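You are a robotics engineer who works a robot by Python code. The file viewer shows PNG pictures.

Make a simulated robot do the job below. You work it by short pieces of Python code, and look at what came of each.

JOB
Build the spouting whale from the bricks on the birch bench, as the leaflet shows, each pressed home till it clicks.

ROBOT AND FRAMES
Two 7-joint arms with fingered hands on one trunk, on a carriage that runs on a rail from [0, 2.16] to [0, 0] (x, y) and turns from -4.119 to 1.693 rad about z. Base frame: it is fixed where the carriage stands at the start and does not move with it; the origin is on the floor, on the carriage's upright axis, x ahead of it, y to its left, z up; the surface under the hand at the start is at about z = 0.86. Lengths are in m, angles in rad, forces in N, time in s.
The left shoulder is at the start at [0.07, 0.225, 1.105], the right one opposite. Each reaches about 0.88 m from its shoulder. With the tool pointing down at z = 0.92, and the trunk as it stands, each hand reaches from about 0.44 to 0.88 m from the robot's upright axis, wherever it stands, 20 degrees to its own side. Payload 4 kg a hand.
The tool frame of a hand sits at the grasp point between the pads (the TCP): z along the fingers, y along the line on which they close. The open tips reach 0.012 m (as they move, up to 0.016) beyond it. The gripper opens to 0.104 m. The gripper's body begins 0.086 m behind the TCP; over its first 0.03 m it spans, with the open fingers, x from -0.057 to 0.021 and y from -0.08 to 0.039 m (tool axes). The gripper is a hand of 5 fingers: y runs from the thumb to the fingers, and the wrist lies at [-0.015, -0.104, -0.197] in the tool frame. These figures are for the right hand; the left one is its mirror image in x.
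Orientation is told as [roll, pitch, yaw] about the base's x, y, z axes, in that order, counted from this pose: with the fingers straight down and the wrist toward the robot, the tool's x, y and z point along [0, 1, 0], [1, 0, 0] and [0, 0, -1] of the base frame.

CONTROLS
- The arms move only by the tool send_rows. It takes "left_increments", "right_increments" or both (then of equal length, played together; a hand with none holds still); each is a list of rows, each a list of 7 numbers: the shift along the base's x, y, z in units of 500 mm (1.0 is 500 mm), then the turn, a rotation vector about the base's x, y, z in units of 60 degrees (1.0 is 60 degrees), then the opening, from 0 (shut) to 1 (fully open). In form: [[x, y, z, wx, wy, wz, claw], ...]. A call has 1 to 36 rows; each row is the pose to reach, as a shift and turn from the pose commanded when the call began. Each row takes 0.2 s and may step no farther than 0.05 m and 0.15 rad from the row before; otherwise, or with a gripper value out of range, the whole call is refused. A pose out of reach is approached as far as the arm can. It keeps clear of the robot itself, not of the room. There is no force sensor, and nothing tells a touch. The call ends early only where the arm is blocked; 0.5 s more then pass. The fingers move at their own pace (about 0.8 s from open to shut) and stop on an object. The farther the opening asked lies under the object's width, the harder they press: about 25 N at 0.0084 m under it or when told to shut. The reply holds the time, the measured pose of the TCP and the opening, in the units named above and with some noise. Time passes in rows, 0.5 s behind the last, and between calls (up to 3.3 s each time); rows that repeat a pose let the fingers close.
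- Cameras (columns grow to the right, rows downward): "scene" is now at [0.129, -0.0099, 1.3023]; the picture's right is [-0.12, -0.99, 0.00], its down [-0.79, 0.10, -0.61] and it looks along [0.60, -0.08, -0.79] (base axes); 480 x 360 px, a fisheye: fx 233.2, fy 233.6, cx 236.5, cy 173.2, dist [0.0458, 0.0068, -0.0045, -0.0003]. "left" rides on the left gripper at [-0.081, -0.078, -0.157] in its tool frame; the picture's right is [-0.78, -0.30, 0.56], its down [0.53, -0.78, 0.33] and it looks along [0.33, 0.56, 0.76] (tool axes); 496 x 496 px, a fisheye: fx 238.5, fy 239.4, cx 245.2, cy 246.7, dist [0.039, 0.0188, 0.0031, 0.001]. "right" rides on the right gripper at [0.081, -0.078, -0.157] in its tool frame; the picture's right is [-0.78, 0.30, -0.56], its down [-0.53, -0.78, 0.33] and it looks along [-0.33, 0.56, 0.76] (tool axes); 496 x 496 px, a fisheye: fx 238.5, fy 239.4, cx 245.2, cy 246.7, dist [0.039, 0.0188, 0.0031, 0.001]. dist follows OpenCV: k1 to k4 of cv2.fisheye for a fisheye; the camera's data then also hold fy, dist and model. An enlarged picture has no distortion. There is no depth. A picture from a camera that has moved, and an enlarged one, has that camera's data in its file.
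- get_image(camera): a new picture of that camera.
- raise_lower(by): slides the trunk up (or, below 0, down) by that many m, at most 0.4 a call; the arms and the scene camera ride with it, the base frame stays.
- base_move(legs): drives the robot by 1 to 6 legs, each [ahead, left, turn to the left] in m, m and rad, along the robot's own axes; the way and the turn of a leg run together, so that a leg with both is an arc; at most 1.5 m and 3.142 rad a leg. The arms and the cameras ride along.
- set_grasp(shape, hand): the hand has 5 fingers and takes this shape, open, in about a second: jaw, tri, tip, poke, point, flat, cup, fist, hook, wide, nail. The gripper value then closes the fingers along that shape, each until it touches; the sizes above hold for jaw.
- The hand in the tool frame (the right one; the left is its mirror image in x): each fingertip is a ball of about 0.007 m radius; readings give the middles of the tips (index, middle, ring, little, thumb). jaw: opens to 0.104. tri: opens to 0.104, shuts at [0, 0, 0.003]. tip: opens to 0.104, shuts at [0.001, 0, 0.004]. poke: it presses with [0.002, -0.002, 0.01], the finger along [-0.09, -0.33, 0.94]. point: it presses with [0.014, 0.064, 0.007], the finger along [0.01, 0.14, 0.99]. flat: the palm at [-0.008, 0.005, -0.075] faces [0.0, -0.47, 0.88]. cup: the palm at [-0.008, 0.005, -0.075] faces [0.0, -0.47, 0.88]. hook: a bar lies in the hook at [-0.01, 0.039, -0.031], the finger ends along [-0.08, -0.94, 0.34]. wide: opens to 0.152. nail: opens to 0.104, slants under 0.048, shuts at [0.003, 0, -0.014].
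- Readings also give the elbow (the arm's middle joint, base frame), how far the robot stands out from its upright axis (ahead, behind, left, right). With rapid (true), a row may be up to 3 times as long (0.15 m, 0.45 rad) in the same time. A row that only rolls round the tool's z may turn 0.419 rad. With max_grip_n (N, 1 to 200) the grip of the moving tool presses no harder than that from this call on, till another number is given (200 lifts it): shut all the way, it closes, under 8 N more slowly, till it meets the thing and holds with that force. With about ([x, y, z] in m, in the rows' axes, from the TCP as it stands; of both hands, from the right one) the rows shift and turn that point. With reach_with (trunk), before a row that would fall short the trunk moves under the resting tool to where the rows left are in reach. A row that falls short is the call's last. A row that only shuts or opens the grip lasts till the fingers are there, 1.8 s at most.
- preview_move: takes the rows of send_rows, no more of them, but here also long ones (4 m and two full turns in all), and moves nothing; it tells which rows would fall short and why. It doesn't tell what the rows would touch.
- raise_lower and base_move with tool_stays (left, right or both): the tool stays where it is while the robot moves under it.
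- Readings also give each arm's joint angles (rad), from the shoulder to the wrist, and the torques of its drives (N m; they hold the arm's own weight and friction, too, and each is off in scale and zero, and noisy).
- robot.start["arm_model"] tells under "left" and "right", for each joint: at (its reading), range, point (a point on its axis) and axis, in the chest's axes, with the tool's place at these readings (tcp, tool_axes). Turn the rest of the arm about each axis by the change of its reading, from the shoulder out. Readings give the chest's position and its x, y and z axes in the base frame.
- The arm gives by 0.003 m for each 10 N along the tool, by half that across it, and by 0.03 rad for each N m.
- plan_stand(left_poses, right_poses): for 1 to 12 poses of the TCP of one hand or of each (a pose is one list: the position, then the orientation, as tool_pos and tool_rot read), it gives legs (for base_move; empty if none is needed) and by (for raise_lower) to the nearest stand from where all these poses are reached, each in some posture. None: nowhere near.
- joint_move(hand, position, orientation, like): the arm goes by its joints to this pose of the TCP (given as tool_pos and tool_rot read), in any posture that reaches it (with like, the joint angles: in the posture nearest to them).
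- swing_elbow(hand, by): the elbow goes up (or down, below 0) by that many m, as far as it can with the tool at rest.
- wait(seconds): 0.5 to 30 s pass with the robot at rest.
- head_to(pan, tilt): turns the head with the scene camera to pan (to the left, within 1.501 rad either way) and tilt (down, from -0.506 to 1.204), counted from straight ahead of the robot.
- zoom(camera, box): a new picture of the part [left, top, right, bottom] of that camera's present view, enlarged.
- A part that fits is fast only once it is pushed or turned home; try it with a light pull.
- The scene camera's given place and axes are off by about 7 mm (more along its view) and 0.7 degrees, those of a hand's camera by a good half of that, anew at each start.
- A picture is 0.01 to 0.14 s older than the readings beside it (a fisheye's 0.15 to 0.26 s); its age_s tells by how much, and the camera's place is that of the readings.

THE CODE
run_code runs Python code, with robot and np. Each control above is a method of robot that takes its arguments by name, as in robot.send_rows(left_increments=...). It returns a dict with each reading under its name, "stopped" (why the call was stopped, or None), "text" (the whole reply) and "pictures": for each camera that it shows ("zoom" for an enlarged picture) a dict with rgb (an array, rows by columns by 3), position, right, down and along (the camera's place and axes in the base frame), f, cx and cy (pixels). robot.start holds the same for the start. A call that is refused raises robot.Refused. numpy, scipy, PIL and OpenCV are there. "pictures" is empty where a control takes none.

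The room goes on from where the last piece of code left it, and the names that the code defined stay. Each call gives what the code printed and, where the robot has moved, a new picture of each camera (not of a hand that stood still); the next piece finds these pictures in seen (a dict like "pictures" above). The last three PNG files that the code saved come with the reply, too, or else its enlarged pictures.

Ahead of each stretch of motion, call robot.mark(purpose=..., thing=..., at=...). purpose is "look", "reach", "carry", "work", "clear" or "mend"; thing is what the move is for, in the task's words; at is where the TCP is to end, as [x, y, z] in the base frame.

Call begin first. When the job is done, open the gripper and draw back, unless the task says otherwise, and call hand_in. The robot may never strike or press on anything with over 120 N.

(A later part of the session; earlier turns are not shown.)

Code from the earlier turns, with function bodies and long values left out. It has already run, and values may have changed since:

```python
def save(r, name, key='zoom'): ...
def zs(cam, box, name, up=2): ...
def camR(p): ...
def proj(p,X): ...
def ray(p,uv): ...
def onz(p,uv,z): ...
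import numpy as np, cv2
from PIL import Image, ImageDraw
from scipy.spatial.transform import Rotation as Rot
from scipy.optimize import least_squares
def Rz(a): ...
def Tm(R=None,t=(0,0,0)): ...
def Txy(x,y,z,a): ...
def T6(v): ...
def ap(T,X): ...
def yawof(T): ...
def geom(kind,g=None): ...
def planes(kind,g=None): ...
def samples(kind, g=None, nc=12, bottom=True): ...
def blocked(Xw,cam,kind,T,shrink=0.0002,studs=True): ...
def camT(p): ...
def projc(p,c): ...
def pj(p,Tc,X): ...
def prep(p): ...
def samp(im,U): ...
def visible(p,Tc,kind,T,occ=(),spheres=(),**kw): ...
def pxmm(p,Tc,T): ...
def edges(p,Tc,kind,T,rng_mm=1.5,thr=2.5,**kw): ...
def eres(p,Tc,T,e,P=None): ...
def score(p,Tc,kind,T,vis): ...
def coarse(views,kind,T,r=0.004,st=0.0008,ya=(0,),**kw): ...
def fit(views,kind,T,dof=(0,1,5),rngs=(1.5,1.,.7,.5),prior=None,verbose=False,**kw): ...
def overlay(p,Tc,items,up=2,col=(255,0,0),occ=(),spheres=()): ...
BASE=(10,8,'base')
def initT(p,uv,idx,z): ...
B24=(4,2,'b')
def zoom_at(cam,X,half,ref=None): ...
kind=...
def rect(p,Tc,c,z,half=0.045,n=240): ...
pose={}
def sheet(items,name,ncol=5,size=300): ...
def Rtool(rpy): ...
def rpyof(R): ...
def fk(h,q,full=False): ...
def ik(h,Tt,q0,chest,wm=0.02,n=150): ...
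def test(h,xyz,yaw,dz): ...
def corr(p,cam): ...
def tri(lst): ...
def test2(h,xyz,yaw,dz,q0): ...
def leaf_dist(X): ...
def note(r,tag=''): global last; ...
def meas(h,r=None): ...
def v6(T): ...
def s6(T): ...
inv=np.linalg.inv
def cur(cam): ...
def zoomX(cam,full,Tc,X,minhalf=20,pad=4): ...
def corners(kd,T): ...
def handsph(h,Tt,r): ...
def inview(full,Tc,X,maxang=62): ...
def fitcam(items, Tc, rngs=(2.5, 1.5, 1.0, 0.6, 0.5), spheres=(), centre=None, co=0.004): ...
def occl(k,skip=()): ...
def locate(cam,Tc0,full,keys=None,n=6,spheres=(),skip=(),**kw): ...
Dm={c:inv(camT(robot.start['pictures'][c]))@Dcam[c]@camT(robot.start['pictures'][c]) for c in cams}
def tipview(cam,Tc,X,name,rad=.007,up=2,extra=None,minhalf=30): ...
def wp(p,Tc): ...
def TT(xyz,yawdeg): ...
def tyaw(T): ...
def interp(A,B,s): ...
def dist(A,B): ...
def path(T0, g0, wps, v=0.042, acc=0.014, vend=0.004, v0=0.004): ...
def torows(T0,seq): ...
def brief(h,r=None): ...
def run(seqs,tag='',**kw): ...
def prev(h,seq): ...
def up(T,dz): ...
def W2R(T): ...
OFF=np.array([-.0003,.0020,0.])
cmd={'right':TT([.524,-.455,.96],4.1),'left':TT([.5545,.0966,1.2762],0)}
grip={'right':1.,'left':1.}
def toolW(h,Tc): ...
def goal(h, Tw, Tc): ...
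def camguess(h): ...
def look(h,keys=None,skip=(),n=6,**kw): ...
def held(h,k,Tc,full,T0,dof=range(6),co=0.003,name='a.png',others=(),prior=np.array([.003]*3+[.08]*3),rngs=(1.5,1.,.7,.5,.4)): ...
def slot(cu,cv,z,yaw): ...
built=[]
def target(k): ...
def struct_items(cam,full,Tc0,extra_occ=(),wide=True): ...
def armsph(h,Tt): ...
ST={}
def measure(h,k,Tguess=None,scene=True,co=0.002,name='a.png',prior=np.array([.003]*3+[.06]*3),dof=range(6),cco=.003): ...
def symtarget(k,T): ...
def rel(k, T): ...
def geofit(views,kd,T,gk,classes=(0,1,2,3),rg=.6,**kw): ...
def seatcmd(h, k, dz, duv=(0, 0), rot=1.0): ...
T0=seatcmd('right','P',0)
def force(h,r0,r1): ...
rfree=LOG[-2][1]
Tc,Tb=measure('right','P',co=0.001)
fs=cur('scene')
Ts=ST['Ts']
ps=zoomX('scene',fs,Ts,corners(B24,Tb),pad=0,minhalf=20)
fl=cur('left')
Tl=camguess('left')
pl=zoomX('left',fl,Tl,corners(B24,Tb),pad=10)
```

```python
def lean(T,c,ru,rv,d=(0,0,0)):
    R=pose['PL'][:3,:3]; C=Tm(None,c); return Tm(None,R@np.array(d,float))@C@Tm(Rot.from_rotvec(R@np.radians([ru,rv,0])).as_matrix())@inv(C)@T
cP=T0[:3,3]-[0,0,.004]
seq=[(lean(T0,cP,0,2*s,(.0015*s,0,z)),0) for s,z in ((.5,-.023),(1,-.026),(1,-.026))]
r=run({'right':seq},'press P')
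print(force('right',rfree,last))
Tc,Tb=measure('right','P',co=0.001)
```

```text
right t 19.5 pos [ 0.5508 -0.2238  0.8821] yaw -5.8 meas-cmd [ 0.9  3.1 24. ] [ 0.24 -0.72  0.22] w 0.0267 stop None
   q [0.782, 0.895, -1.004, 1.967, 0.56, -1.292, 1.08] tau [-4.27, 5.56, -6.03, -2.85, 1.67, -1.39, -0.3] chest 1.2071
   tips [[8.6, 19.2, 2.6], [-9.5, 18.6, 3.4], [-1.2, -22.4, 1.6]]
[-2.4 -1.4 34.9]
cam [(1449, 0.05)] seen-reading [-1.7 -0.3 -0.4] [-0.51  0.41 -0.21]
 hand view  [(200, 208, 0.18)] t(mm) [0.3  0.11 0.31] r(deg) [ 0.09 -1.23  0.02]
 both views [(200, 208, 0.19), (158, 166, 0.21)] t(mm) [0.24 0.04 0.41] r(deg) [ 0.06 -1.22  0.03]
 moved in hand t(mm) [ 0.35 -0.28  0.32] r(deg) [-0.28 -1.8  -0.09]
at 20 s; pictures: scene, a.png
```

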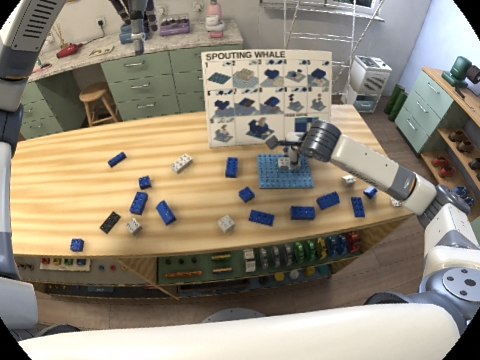

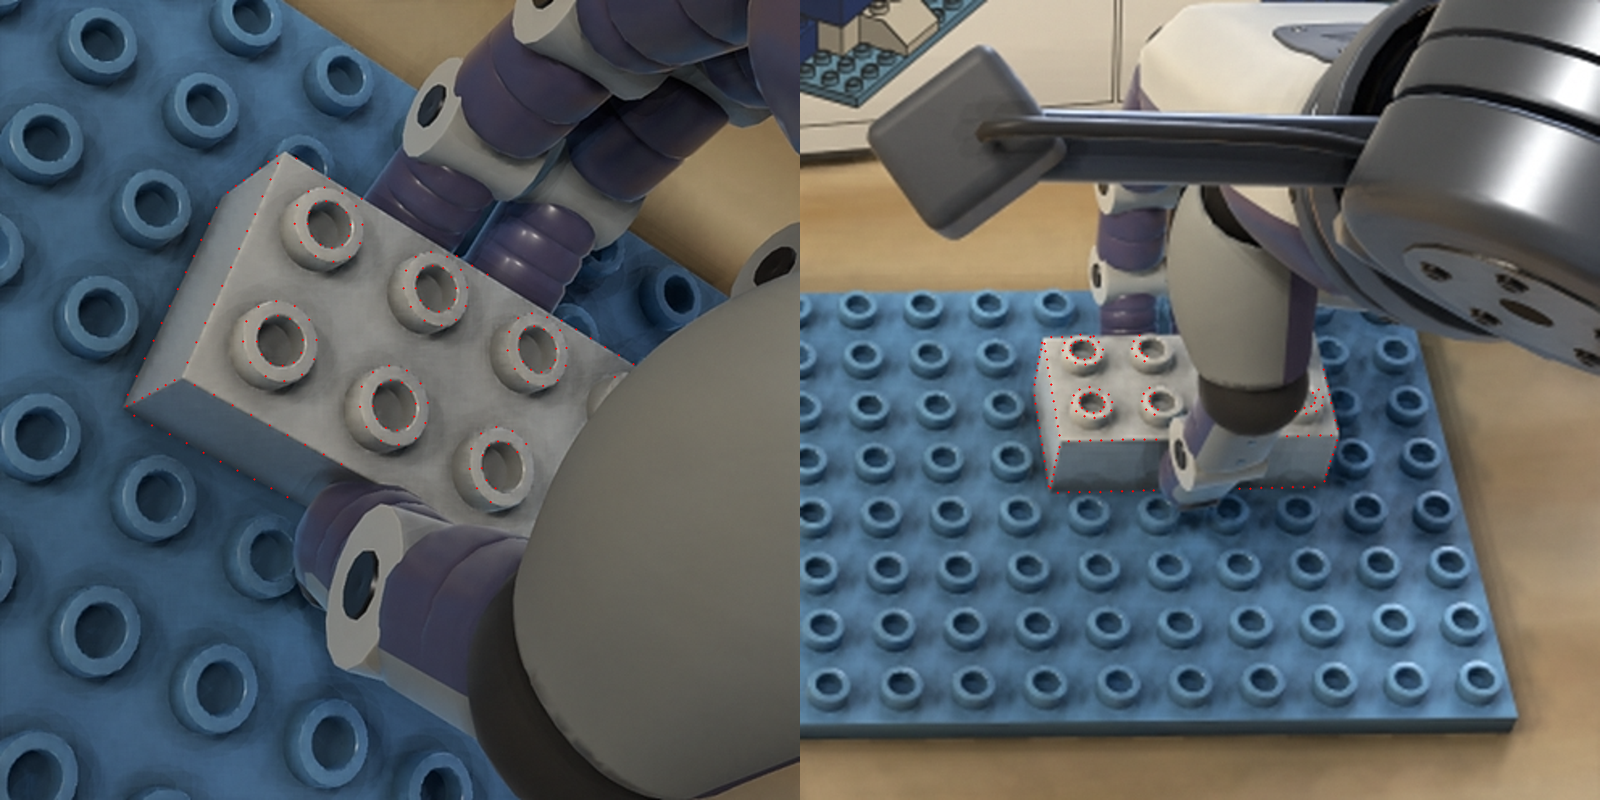

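```python
seq=[(lean(T0,cP,0,2,(.0015,0,z)),0) for z in (-.0295,-.033,-.033)]
r=run({'right':seq},'press P')
print(force('right',rfree,last))
Tc,Tb=measure('right','P',co=0.001)
```

```text
right t 20.2 pos [ 0.551  -0.2237  0.8818] yaw -5.7 meas-cmd [ 1.1  3.2 30.7] [ 0.37 -0.62  0.28] w 0.0268 stop None
   q [0.782, 0.894, -1.002, 1.962, 0.562, -1.286, 1.077] tau [-8.5, 4.0, -9.64, -4.14, 2.33, -1.76, -0.32] chest 1.2057
   tips [[8.6, 19.2, 2.6], [-9.5, 18.6, 3.4], [-1.2, -22.4, 1.6]]
[-3.7 -2.7 44.6]
cam [(1449, 0.06)] seen-reading [-2.  -0.5 -0.3] [ 0.08  0.11 -0.2 ]
 hand view  [(201, 208, 0.17)] t(mm) [0.31 0.17 0.15] r(deg) [ 0.25 -0.92  0.  ]
 both views [(200, 208, 0.19), (157, 168, 0.19)] t(mm) [0.23 0.09 0.26] r(deg) [ 0.2  -0.87  0.02]
 moved in hand t(mm) [0.07 0.06 0.11] r(deg) [ 0.02 -0.39 -0.08]
at 20 s; pictures: scene, a.png
```

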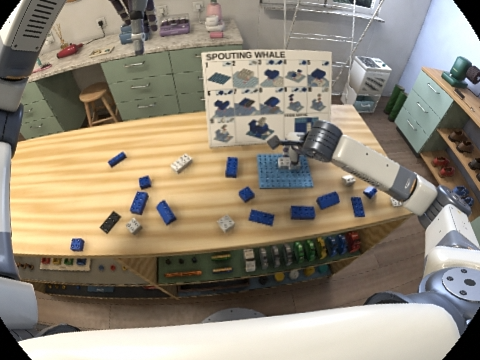

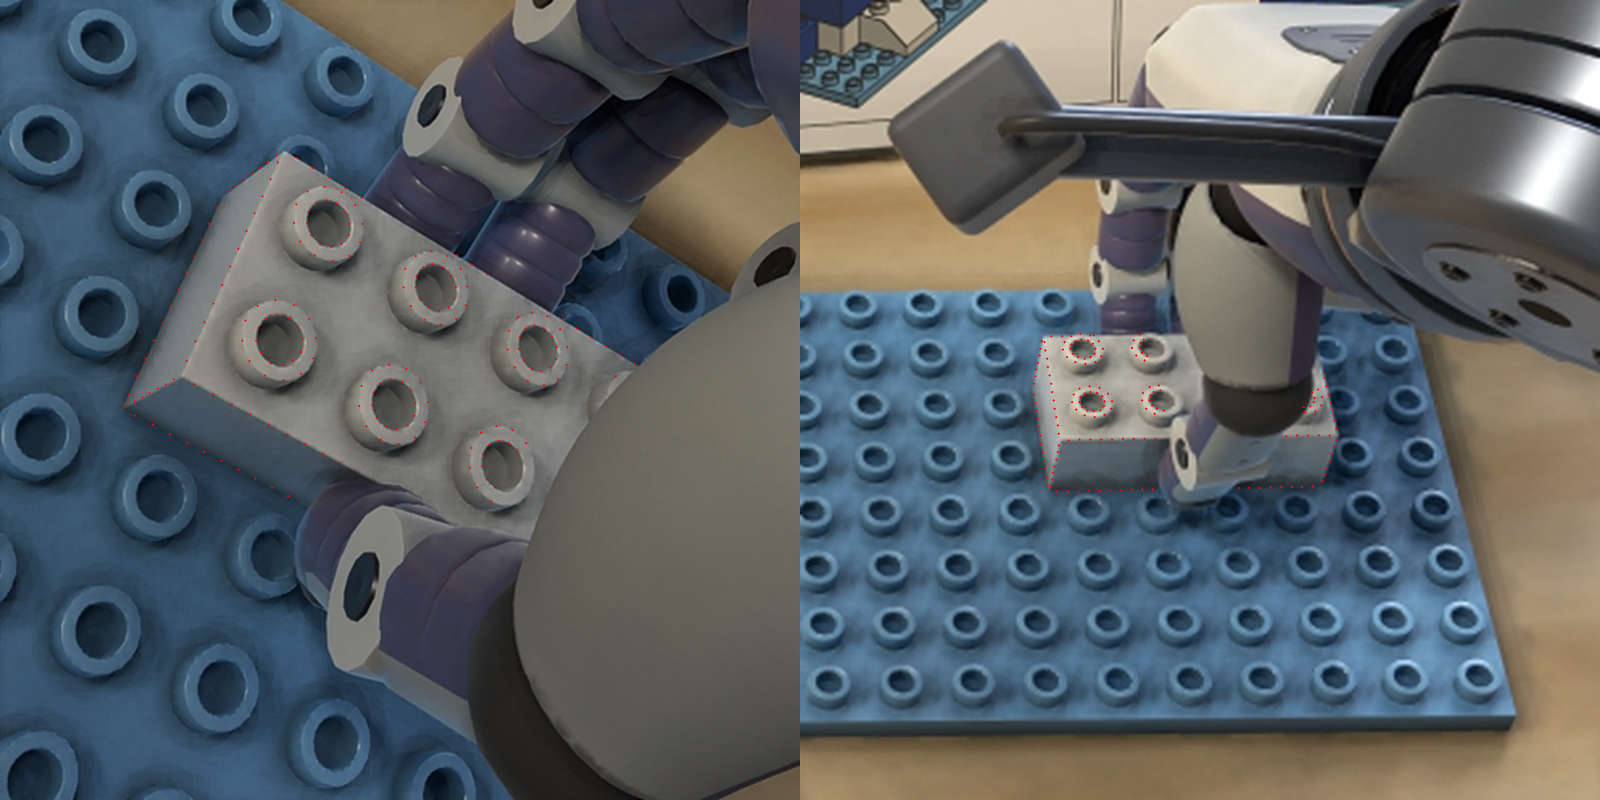

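```python
seq=[(lean(T0,cP,0,2,(.0015,0,z)),0) for z in (-.0365,-.040,-.040)]
r=run({'right':seq},'press P')
print(force('right',rfree,last))
Tc,Tb=measure('right','P',co=0.001)
```

```text
STOPPED time_s: 21.3
left_tool_pos: [0.5545, 0.0962, 1.2758]
left_tool_rot: [-0.001, 0.003, -0.001]
left_gripper_width: 0.1037
left_shape: jaw
left_fingertips: [[-0.0063, 0.0579, 0.0036], [0.0108, 0.0589, 0.0044], [0.0288, 0.0597, -0.0003], [0.043, 0.0572, -0.0191], [0.0007, -0.0592, 0.0019]]
left_joint angles: [1.714, 0.401, -0.902, 1.641, 1.096, -2.011, 0.972]
left_joint torques: [15.95, -2.51, 5.59, -0.14, -0.44, 0.26, 0.08]
left_elbow: [0.3839, 0.3433, 1.2622]
right_tool_pos: [0.5578, -0.2254, 0.8819]
right_tool_rot: [0.045, -0.008, -0.099]
right_gripper_width: 0.0262
right_shape: tri
right_fingertips: [[0.0086, 0.0192, 0.0026], [-0.0095, 0.0186, 0.0034], [-0.0251, -0.003, -0.0657], [-0.0367, -0.005, -0.0696], [-0.0003, -0.022, 0.0019]]
right_joint angles: [0.789, 0.89, -0.99, 1.96, 0.576, -1.295, 1.066]
right_joint torques: [9.88, 5.29, 3.95, 1.24, 0.18, -0.24, 0.07]
right_elbow: [0.2378, -0.4807, 1.0541]
right joints allow a turn about the tool's z of: [2.094, -3.665]
trunk travel left (down, up): [-0.701, 0.239]
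robot x, y, heading: [0.0014, -0.0023, -0.0]
stands out: [0.631, 0.228, 2.38, 0.557]
chest position: [0.0003, -0.0003, 1.2043]
chest axes: [[1.0, 0.0002, 0.0002], [-0.0002, 1.0, -0.0001], [-0.0002, 0.0001, 1.0]]
head pan, tilt: [-0.126, 0.916]
stopped in row 3 (right hand): the arm was blocked; the commanded pose is now the measured one
right t 21.3 pos [ 0.5578 -0.2254  0.8819] yaw -5.7 meas-cmd [ 7.9  1.5 37.8] [ 0.81 -0.26  0.34] w 0.0262 stop stopped in row 3 (right hand): the arm was blocked; the commanded pose is now the measured one
   q [0.789, 0.89, -0.99, 1.96, 0.576, -1.295, 1.066] tau [9.88, 5.29, 3.95, 1.24, 0.18, -0.24, 0.07] chest 1.2043
   tips [[8.6, 19.2, 2.6], [-9.5, 18.6, 3.4], [-0.3, -22.0, 1.9]]
[ 2.5 -0.3  6. ]
cam [(575, 0.37)] seen-reading [-4.   5.4  0.1] [-0.05 -0.38 -0.29]
 hand view  [(203, 210, 0.2)] t(mm) [-4.99  4.62  0.06] r(deg) [ 0.43 -0.16 -0.3 ]
 both views [(204, 210, 0.21), (66, 166, 0.97)] t(mm) [-4.96  4.68  0.  ] r(deg) [ 0.51 -0.15 -0.28]
 moved in hand t(mm) [-0.35  0.3  -0.77] r(deg) [ 0.21  0.4  -0.27]
at 21 s; pictures: scene, right, left, a.png
```

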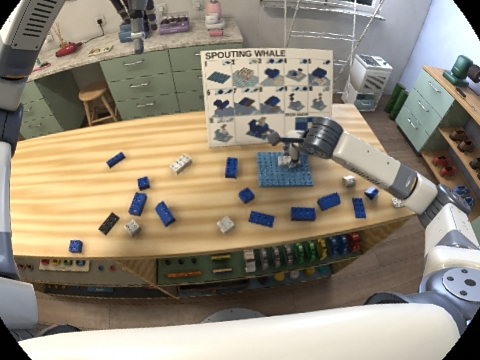

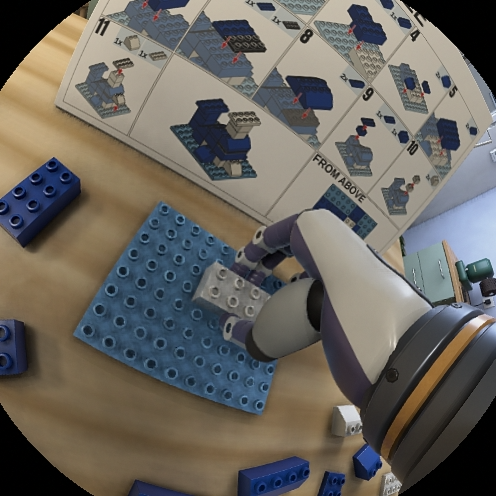

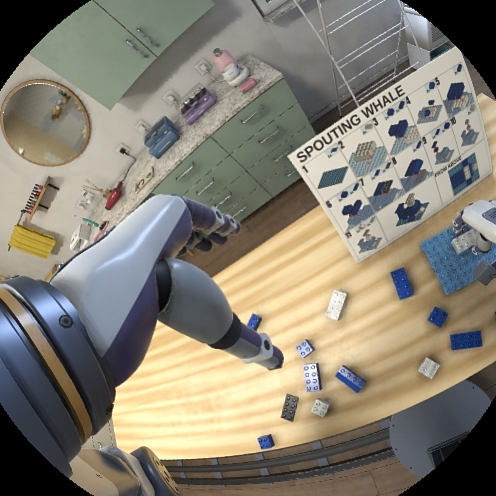

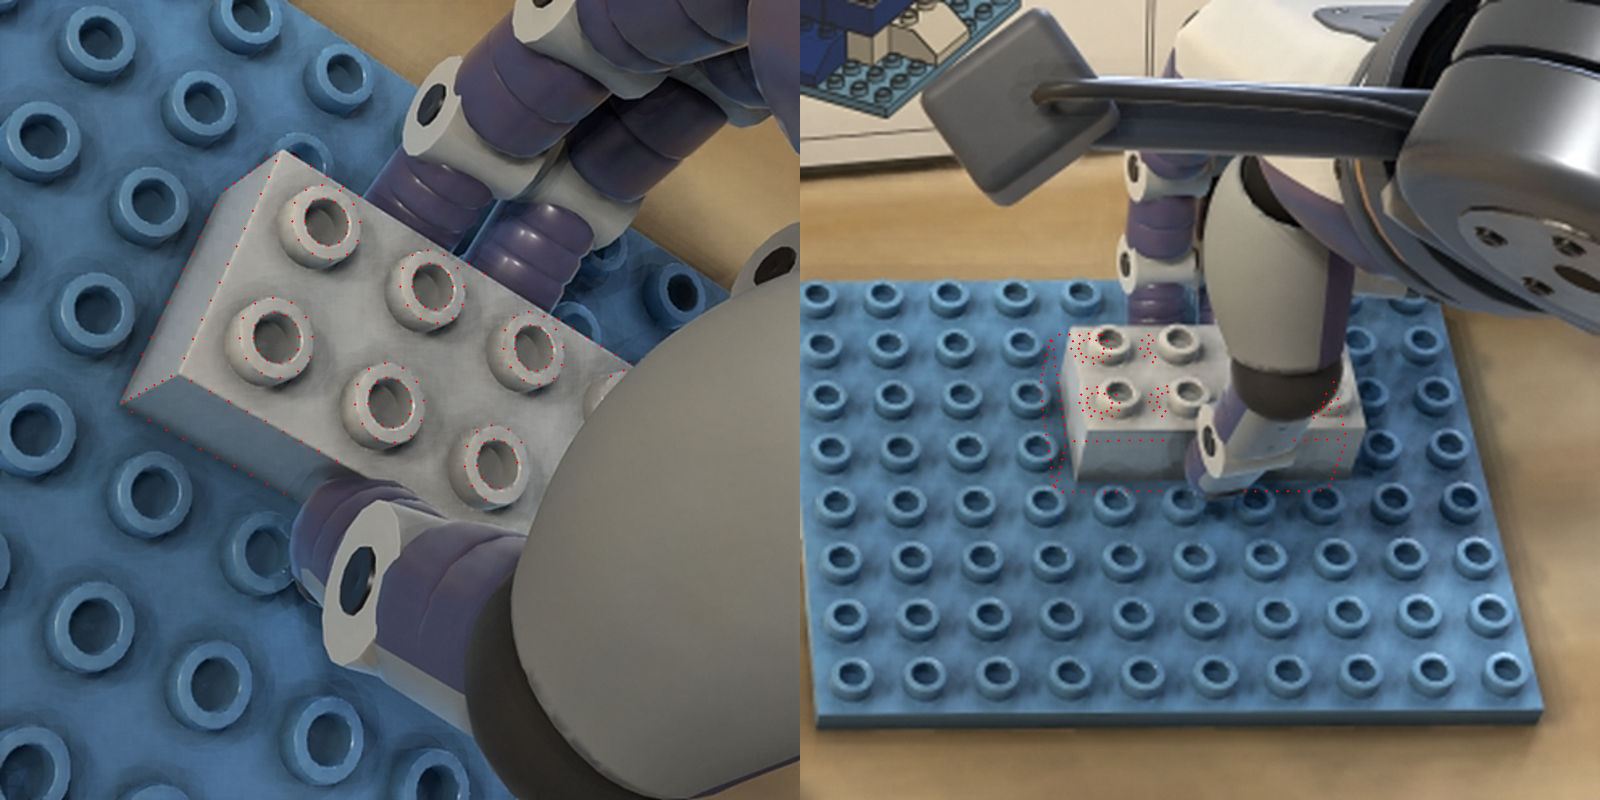

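```python
lib5=r'''
def set_plate(T):
    D=T@inv(pose['PL'])
    for j in built: pose[j]=D@pose[j]
    pose['PL']=T
def scenecam(sph=(),skip=()):
    fs=cur('scene'); Ts=camT(fs)@Dm['scene']
    ks=[k for k in pose if k!='PL' and k not in built and k not in skip]
    ks=[k for k in ks if len(visible(fs,Ts,kind[k],pose[k],spheres=sph)[0])>100]
    ks.sort(key=lambda k:np.linalg.norm(pose[k][:2,3]-pose['PL'][:2,3]))
    if len(ks)>=4:
        T2,info,_=locate('scene',Ts,fs,keys=ks[:6],spheres=sph,skip=tuple(skip)+tuple(built),co=.002,rngs=(1.5,1,.7,.5))
        Ts=T2
    return fs,Ts
def findplate(extra=(),skip=(),r=.004,ya=(0,),fs=None,Ts=None,hands=('left','right')):
    sph=sum([armsph(h,Tm(None,OFF)@meas(h)) for h in hands],[])
    if Ts is None: fs,Ts=scenecam(sph,skip)
    p=zoomX('scene',fs,Ts,corners(BASE,pose['PL']),pad=8); occ=[(kind[j],pose[j]) for j in built]+list(extra)
    T=coarse([(p,Ts)],BASE,pose['PL'],r=r,st=.001,ya=np.radians(ya),spheres=sph,occ=occ)[1]
    T,info,es=fit([(p,Ts)],BASE,T,spheres=sph,occ=occ)
    print('plate moved',s6(inv(pose['PL'])@T),info,T[:3,3],round(np.degrees(yawof(T)),2)); set_plate(T); return p,Ts
'''
open('lib5.py','w').write(lib5); exec(lib5)
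cmd['right']=meas('right')
p,Ts=findplate(extra=[(B24,Tm(None,(.007,0,0))@target('P'))],skip=('P',),r=.009,ya=(-1,0,1))
Tc,Tb=measure('right','P',co=0.001)
```

```text
plate moved t(mm) [-0.89  8.32  0.  ] r(deg) [ 0.    0.   -0.07] [(1572, 1578, 0.17)] [ 0.5419 -0.2091  0.858 ] -96.72
cam [(1373, 0.05)] seen-reading [-0.5  0.6 -0.2] [ 0.    0.37 -0.07]
 hand view  [(202, 210, 0.2)] t(mm) [ 0.29  0.16 -0.24] r(deg) [-0.31 -0.2  -0.01]
 both views [(203, 211, 0.18), (168, 173, 0.23)] t(mm) [ 0.21  0.04 -0.04] r(deg) [-0.4  -0.19  0.01]
 moved in hand t(mm) [-0.11 -0.17  0.24] r(deg) [-0.16 -0.   -0.  ]
at 21 s; pictures: a.png
```

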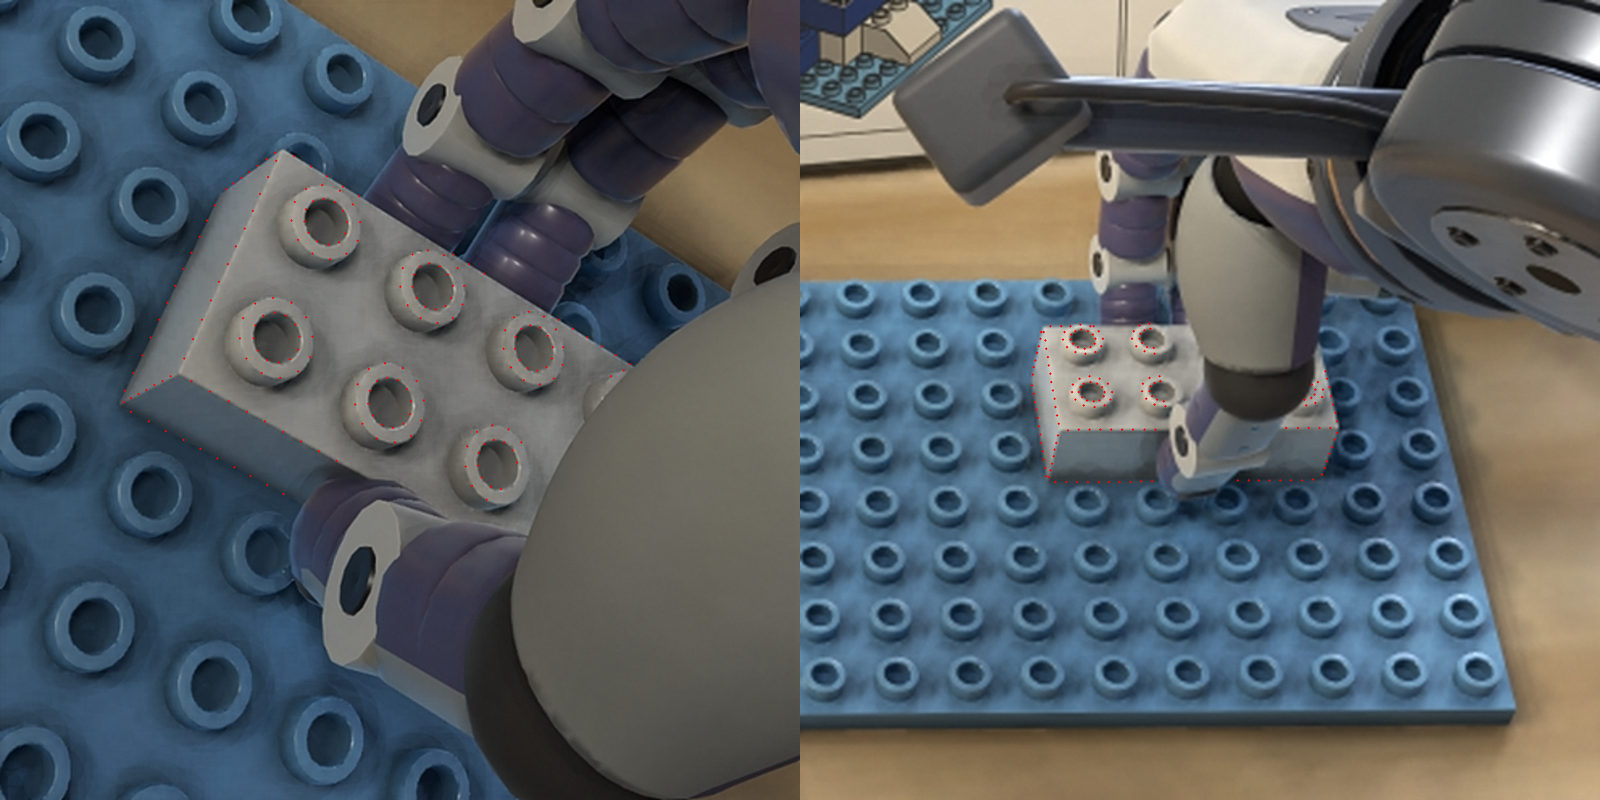

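```python
c0=cmd['right'].copy()
robot.mark(purpose='work',thing='white 2x4 brick',at=up(c0,.004)[:3,3].tolist())
r=run({'right':[(up(c0,z),0) for z in (.002,.0045,.0045)]},'pull P')
print(force('right',rfree,last))
Tc,Tb=measure('right','P',co=0.001)
```

```text
right t 22.1 pos [ 0.5567 -0.2257  0.8822] yaw -5.7 meas-cmd [-1.1 -0.3 -4.2] [-0.35 -0.08 -0.06] w 0.0259 stop None
   q [0.785, 0.892, -0.991, 1.965, 0.571, -1.299, 1.07] tau [13.2, 5.77, 5.66, 1.87, -0.58, 0.32, 0.15] chest 1.2067
   tips [[8.6, 19.2, 2.6], [-9.5, 18.6, 3.4], [-0.3, -22.0, 1.9]]
[-0.2 -0.2  2.3]
cam [(1433, 0.06)] seen-reading [ 0.7  0.9 -0.3] [ 0.17  0.18 -0.04]
 hand view  [(205, 210, 0.19)] t(mm) [ 0.28  0.2  -0.22] r(deg) [-0.24 -0.23 -0.  ]
 both views [(204, 210, 0.18), (161, 170, 0.23)] t(mm) [ 0.21  0.1  -0.07] r(deg) [-0.33 -0.2  -0.  ]
 moved in hand t(mm) [ 0.02 -0.06 -0.23] r(deg) [-0.21  0.14  0.02]
at 22 s; pictures: scene, a.png
```

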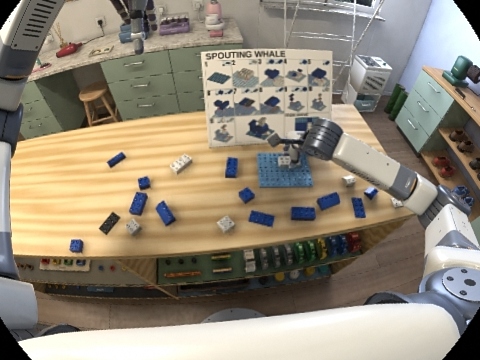

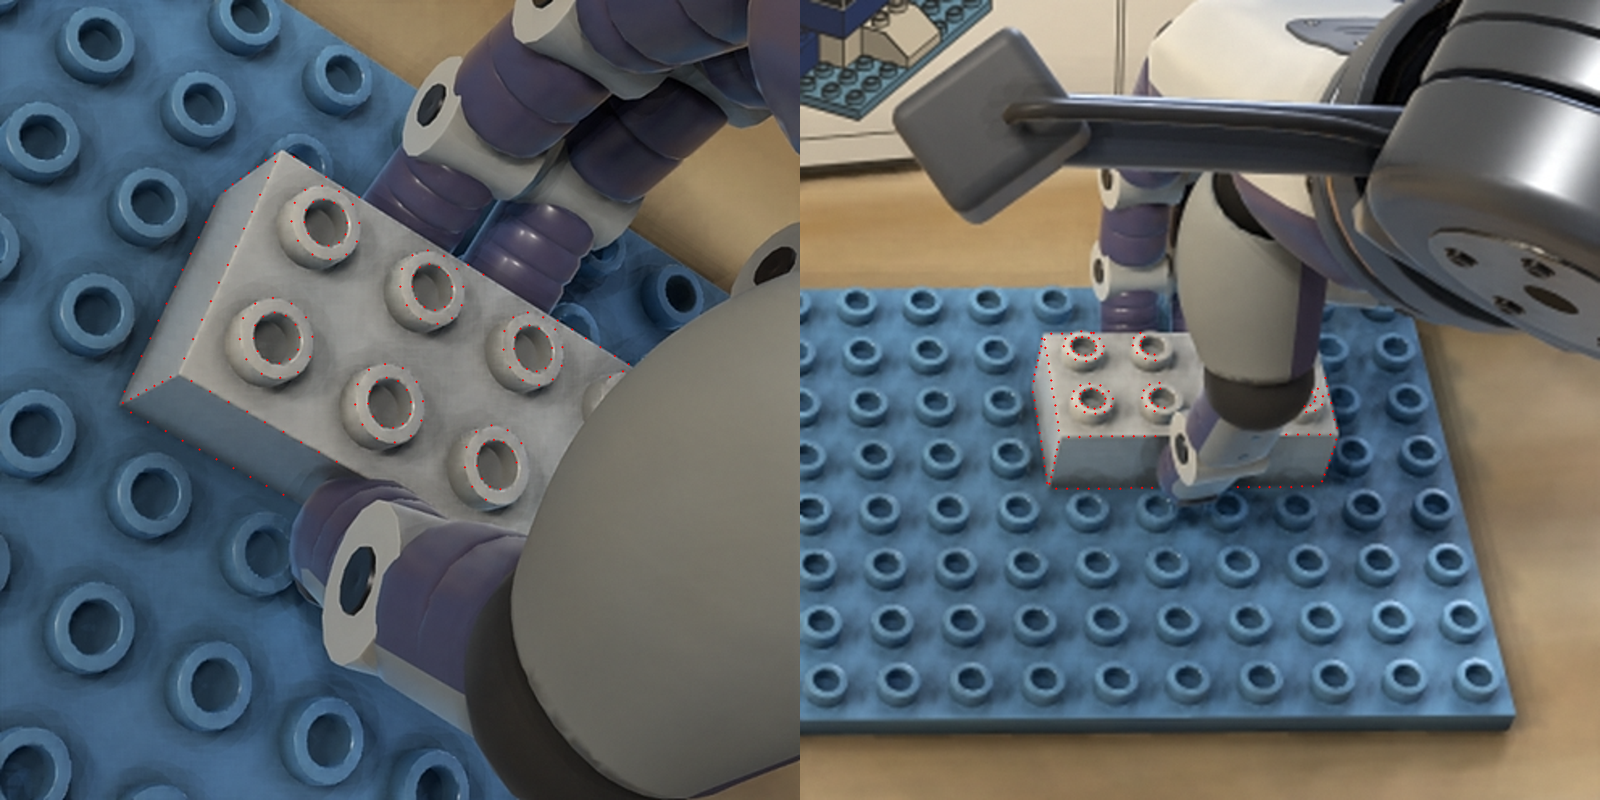

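```python
r=robot.preview_move(right_increments=[[0,0,0,0,0,0,0]]); print(r['text']); print([k for k in r])
print(ap(meas('right'),last['right_fingertips']))
```

```text
every row is in reach
right fingertips at the last pose, as now bent (base frame): [[0.576, -0.22, 0.879], [0.574, -0.237, 0.878], [0.549, -0.254, 0.946], [0.547, -0.266, 0.949], [0.535, -0.224, 0.879]]
['stopped', 'text', 'every row is in reach', 'right fingertips at the last pose, as now bent (base frame)', 'pictures']
[[ 0.5767 -0.219   0.8801]
 [ 0.5743 -0.2369  0.8786]
 [ 0.5503 -0.2528  0.9468]
 [ 0.5471 -0.2643  0.9503]
 [ 0.5348 -0.2237  0.8801]]
at 22 s; pictures: scene
```

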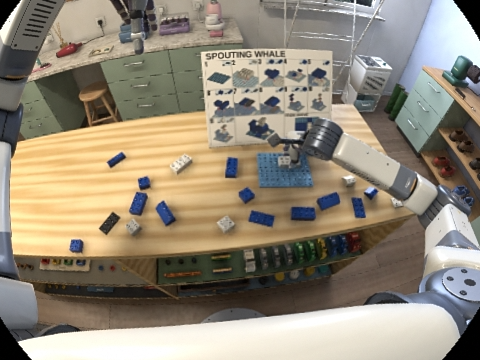

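```python
def resync(h):
    r=robot.preview_move(**{h+'_increments':[[0,0,0,0,0,0,float(grip[h])]]})
    P=np.array(r[h+' fingertips at the last pose, as now bent (base frame)']); L=np.array(last[h+'_fingertips']); M=meas(h)
    s=least_squares(lambda x:np.r_[(ap(M@T6(x),L)-P).ravel()/.0005,x[3:]/.005],np.zeros(6)); cmd[h]=M@T6(s.x); print('resync',s6(T6(s.x)))
resync('right')
c0=cmd['right'].copy()
r=run({'right':[(up(c0,z),0) for z in (.002,.0045,.0045)]},'pull P')
print(force('right',rfree,last))
Tc,Tb=measure('right','P',co=0.001)
```

```text
resync t(mm) [-0.81 -0.32  0.89] r(deg) [-0.11  0.28  0.  ]
right t 22.8 pos [ 0.5574 -0.2265  0.8839] yaw -5.7 meas-cmd [ 1.1 -0.1 -1.9] [-0.14  0.24  0.06] w 0.0254 stop None
   q [0.789, 0.892, -0.988, 1.965, 0.578, -1.302, 1.066] tau [15.1, 5.22, 7.44, 1.94, -0.65, 0.6, 0.01] chest 1.2068
   tips [[8.6, 19.2, 2.6], [-10.0, 18.7, 3.4], [-0.3, -22.0, 1.9]]
[ 0.5 -0.5 -1.9]
cam [(1395, 0.06)] seen-reading [-0.   1.8 -1.7] [-1.21  0.38 -0.11]
 hand view  [(202, 209, 0.2)] t(mm) [ 0.3   0.15 -0.23] r(deg) [-0.32 -0.21  0.01]
 both views [(202, 209, 0.2), (159, 170, 0.25)] t(mm) [ 0.19  0.04 -0.04] r(deg) [-0.38 -0.14  0.03]
 moved in hand t(mm) [-0.29  0.01 -0.3 ] r(deg) [0.11 1.34 0.05]
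at 23 s; pictures: scene, a.png
```

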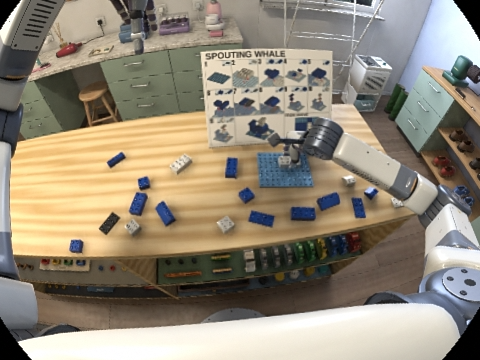

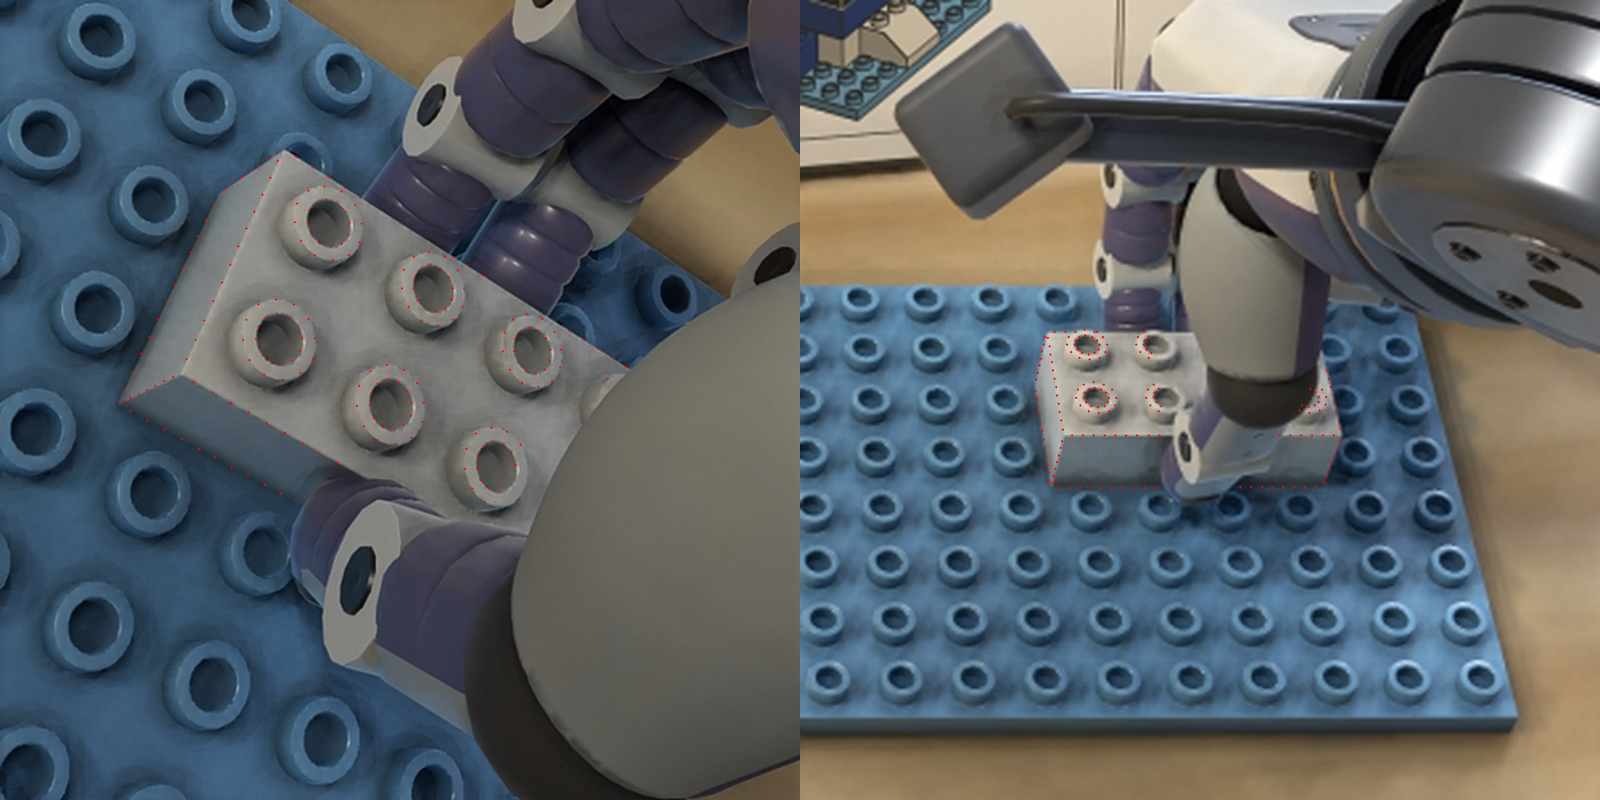

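```python
built.append('P'); pose['P']=symtarget('P',Tb)
def wgoal(h,Tw): return Tm(None,-OFF)@Tw
c1=up(c0,.0008)
robot.mark(purpose='clear',thing='white 2x4 brick',at=up(c1,.05)[:3,3].tolist())
r=run({'right':[(c1,0),(c1,.45)]},'release P')
HO=wgoal('right',TT([*pose['O'][:2,3],.93],np.degrees(yawof(pose['O']))))
HBv=wgoal('left',TT([*pose['B'][:2,3],.93],np.degrees(yawof(pose['B']))))
a=up(cmd['right'],.055); 
sr=path(cmd['right'],.45,[(a,.45,.03),(HO,.55,0)])
sl=path(cmd['left'],1.,[(HBv,.9,0)])
prev('right',sr); prev('left',sl)
robot.mark(purpose='reach',thing='white 2x4 brick',at=HBv[:3,3].tolist())
r=run({'right':sr,'left':sl},'hover B')
r=note(robot.set_grasp(shape='tri',hand='left')); grip['left']=1.; brief('left')
```

```text
right t 24.3 pos [ 0.5583 -0.2256  0.8821] yaw -5.7 meas-cmd [2.  0.8 0. ] [-0.14  0.24  0.06] w 0.0479 stop None
   q [0.784, 0.89, -0.99, 1.962, 0.571, -1.295, 1.068] tau [13.67, 5.46, 6.68, 1.96, -0.68, 0.5, 0.07] chest 1.2068
   tips [[8.3, 30.3, 3.6], [-8.5, 31.3, 4.0], [-0.2, -31.9, 3.1]]
preview 11 rows: every row is in reach
right fingertips at the last pose, as now bent (base frame): [[0.606, -0.488, 0.926], [0.609, -0.505, 0.926], [0.574, -0.525, 0.987], [0.575, -0.537, 0.994], [0.545, -0.504, 0.927]]
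preview 12 rows: every row is in reach
left fingertips at the last pose, as now bent (base frame): [[0.629, 0.051, 0.926], [0.642, 0.062, 0.925], [0.656, 0.073, 0.929], [0.665, 0.085, 0.948], [0.554, 0.141, 0.927]]
right t 27.2 pos [ 0.5788 -0.4997  0.9307] yaw 7.4 meas-cmd [1.9 0.  0.7] [ 0.13 -0.1  -0.19] w 0.0564 stop None
   q [0.78, 1.285, -0.808, 1.485, 1.377, -0.902, -0.01] tau [12.24, 11.04, 7.43, 1.22, -0.13, 0.78, 0.12] chest 1.206
   tips [[8.5, 34.2, 3.7], [-9.9, 35.2, 4.0], [0.3, -35.8, 3.2]]
left t 27.2 pos [0.5933 0.0983 0.9282] yaw -47.2 meas-cmd [-0.4  0.1 -1.8] [-0.03  0.2  -0.02] w 0.0938 stop None
   q [1.126, 0.675, -1.189, 1.667, 1.185, -1.047, 0.093] tau [15.51, 0.14, 7.75, 2.16, 0.09, 0.81, -0.14] chest 1.206
   tips [[-6.7, 53.9, 4.1], [10.6, 53.8, 4.3], [0.1, -55.6, 3.2]]
left t 28.1 pos [0.5942 0.0968 0.9288] yaw -47.2 meas-cmd [ 0.5 -1.4 -1.2] [-0.19  0.21 -0.02] w 0.0977 stop None
   q [1.126, 0.675, -1.189, 1.667, 1.185, -1.047, 0.096] tau [15.97, -0.24, 7.52, 1.88, 0.07, 0.55, -0.1] chest 1.206
   tips [[-8.4, 58.1, 2.4], [8.7, 59.5, 4.1], [0.4, -58.8, 2.0]]
at 28 s; pictures: scene, right, left
```

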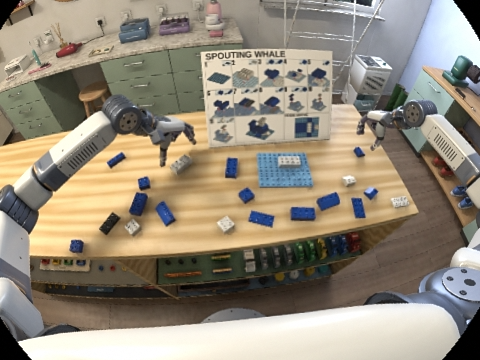

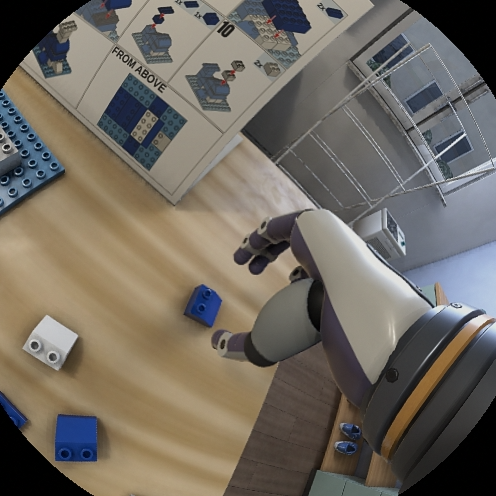

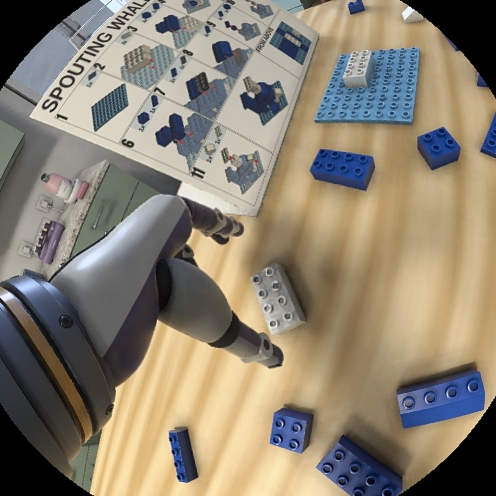

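```python
p,Ts=findplate()
T,info,es=fit([(p,Ts)],B24,pose['P'],dof=range(6)); print('P seat',s6(rel('P',T)),info)
TcL,fullL,items=look('left',keys=['B','C','D','E','I','J','A'])
X=ap(Tm(None,OFF)@meas('left'),np.array(last['left_fingertips'])[[0,1,4]])
pa=tipview('scene',Ts,X,'a.png',minhalf=36)
pb=tipview('left',TcL,X[:2],'b.png')
pc=tipview('left',TcL,X[2:],'c.png')
```

```text
plate moved t(mm) [ 0.53 -1.54  0.  ] r(deg) [0.   0.   0.02] [(1944, 1957, 0.16)] [ 0.5403 -0.2094  0.858 ] -96.7
P seat t(mm) [-0.05 -0.33  0.58] r(deg) [-0.29 -0.17  0.02] [(312, 316, 0.18)]
cam {'B': (321, np.float64(0.03)), 'C': (183, np.float64(0.1)), 'D': (314, np.float64(0.12)), 'E': (228, np.float64(0.13)), 'I': (315, np.float64(0.05)), 'J': (177, np.float64(0.05)), 'A': (190, np.float64(0.07))}
  seen-reading [-0.2  3.6  0.8] [-0.18 -0.03  0.06]  seen-cmd [ 0.4  2.1 -0.4]
at 28 s; pictures: a.png, b.png, c.png
```

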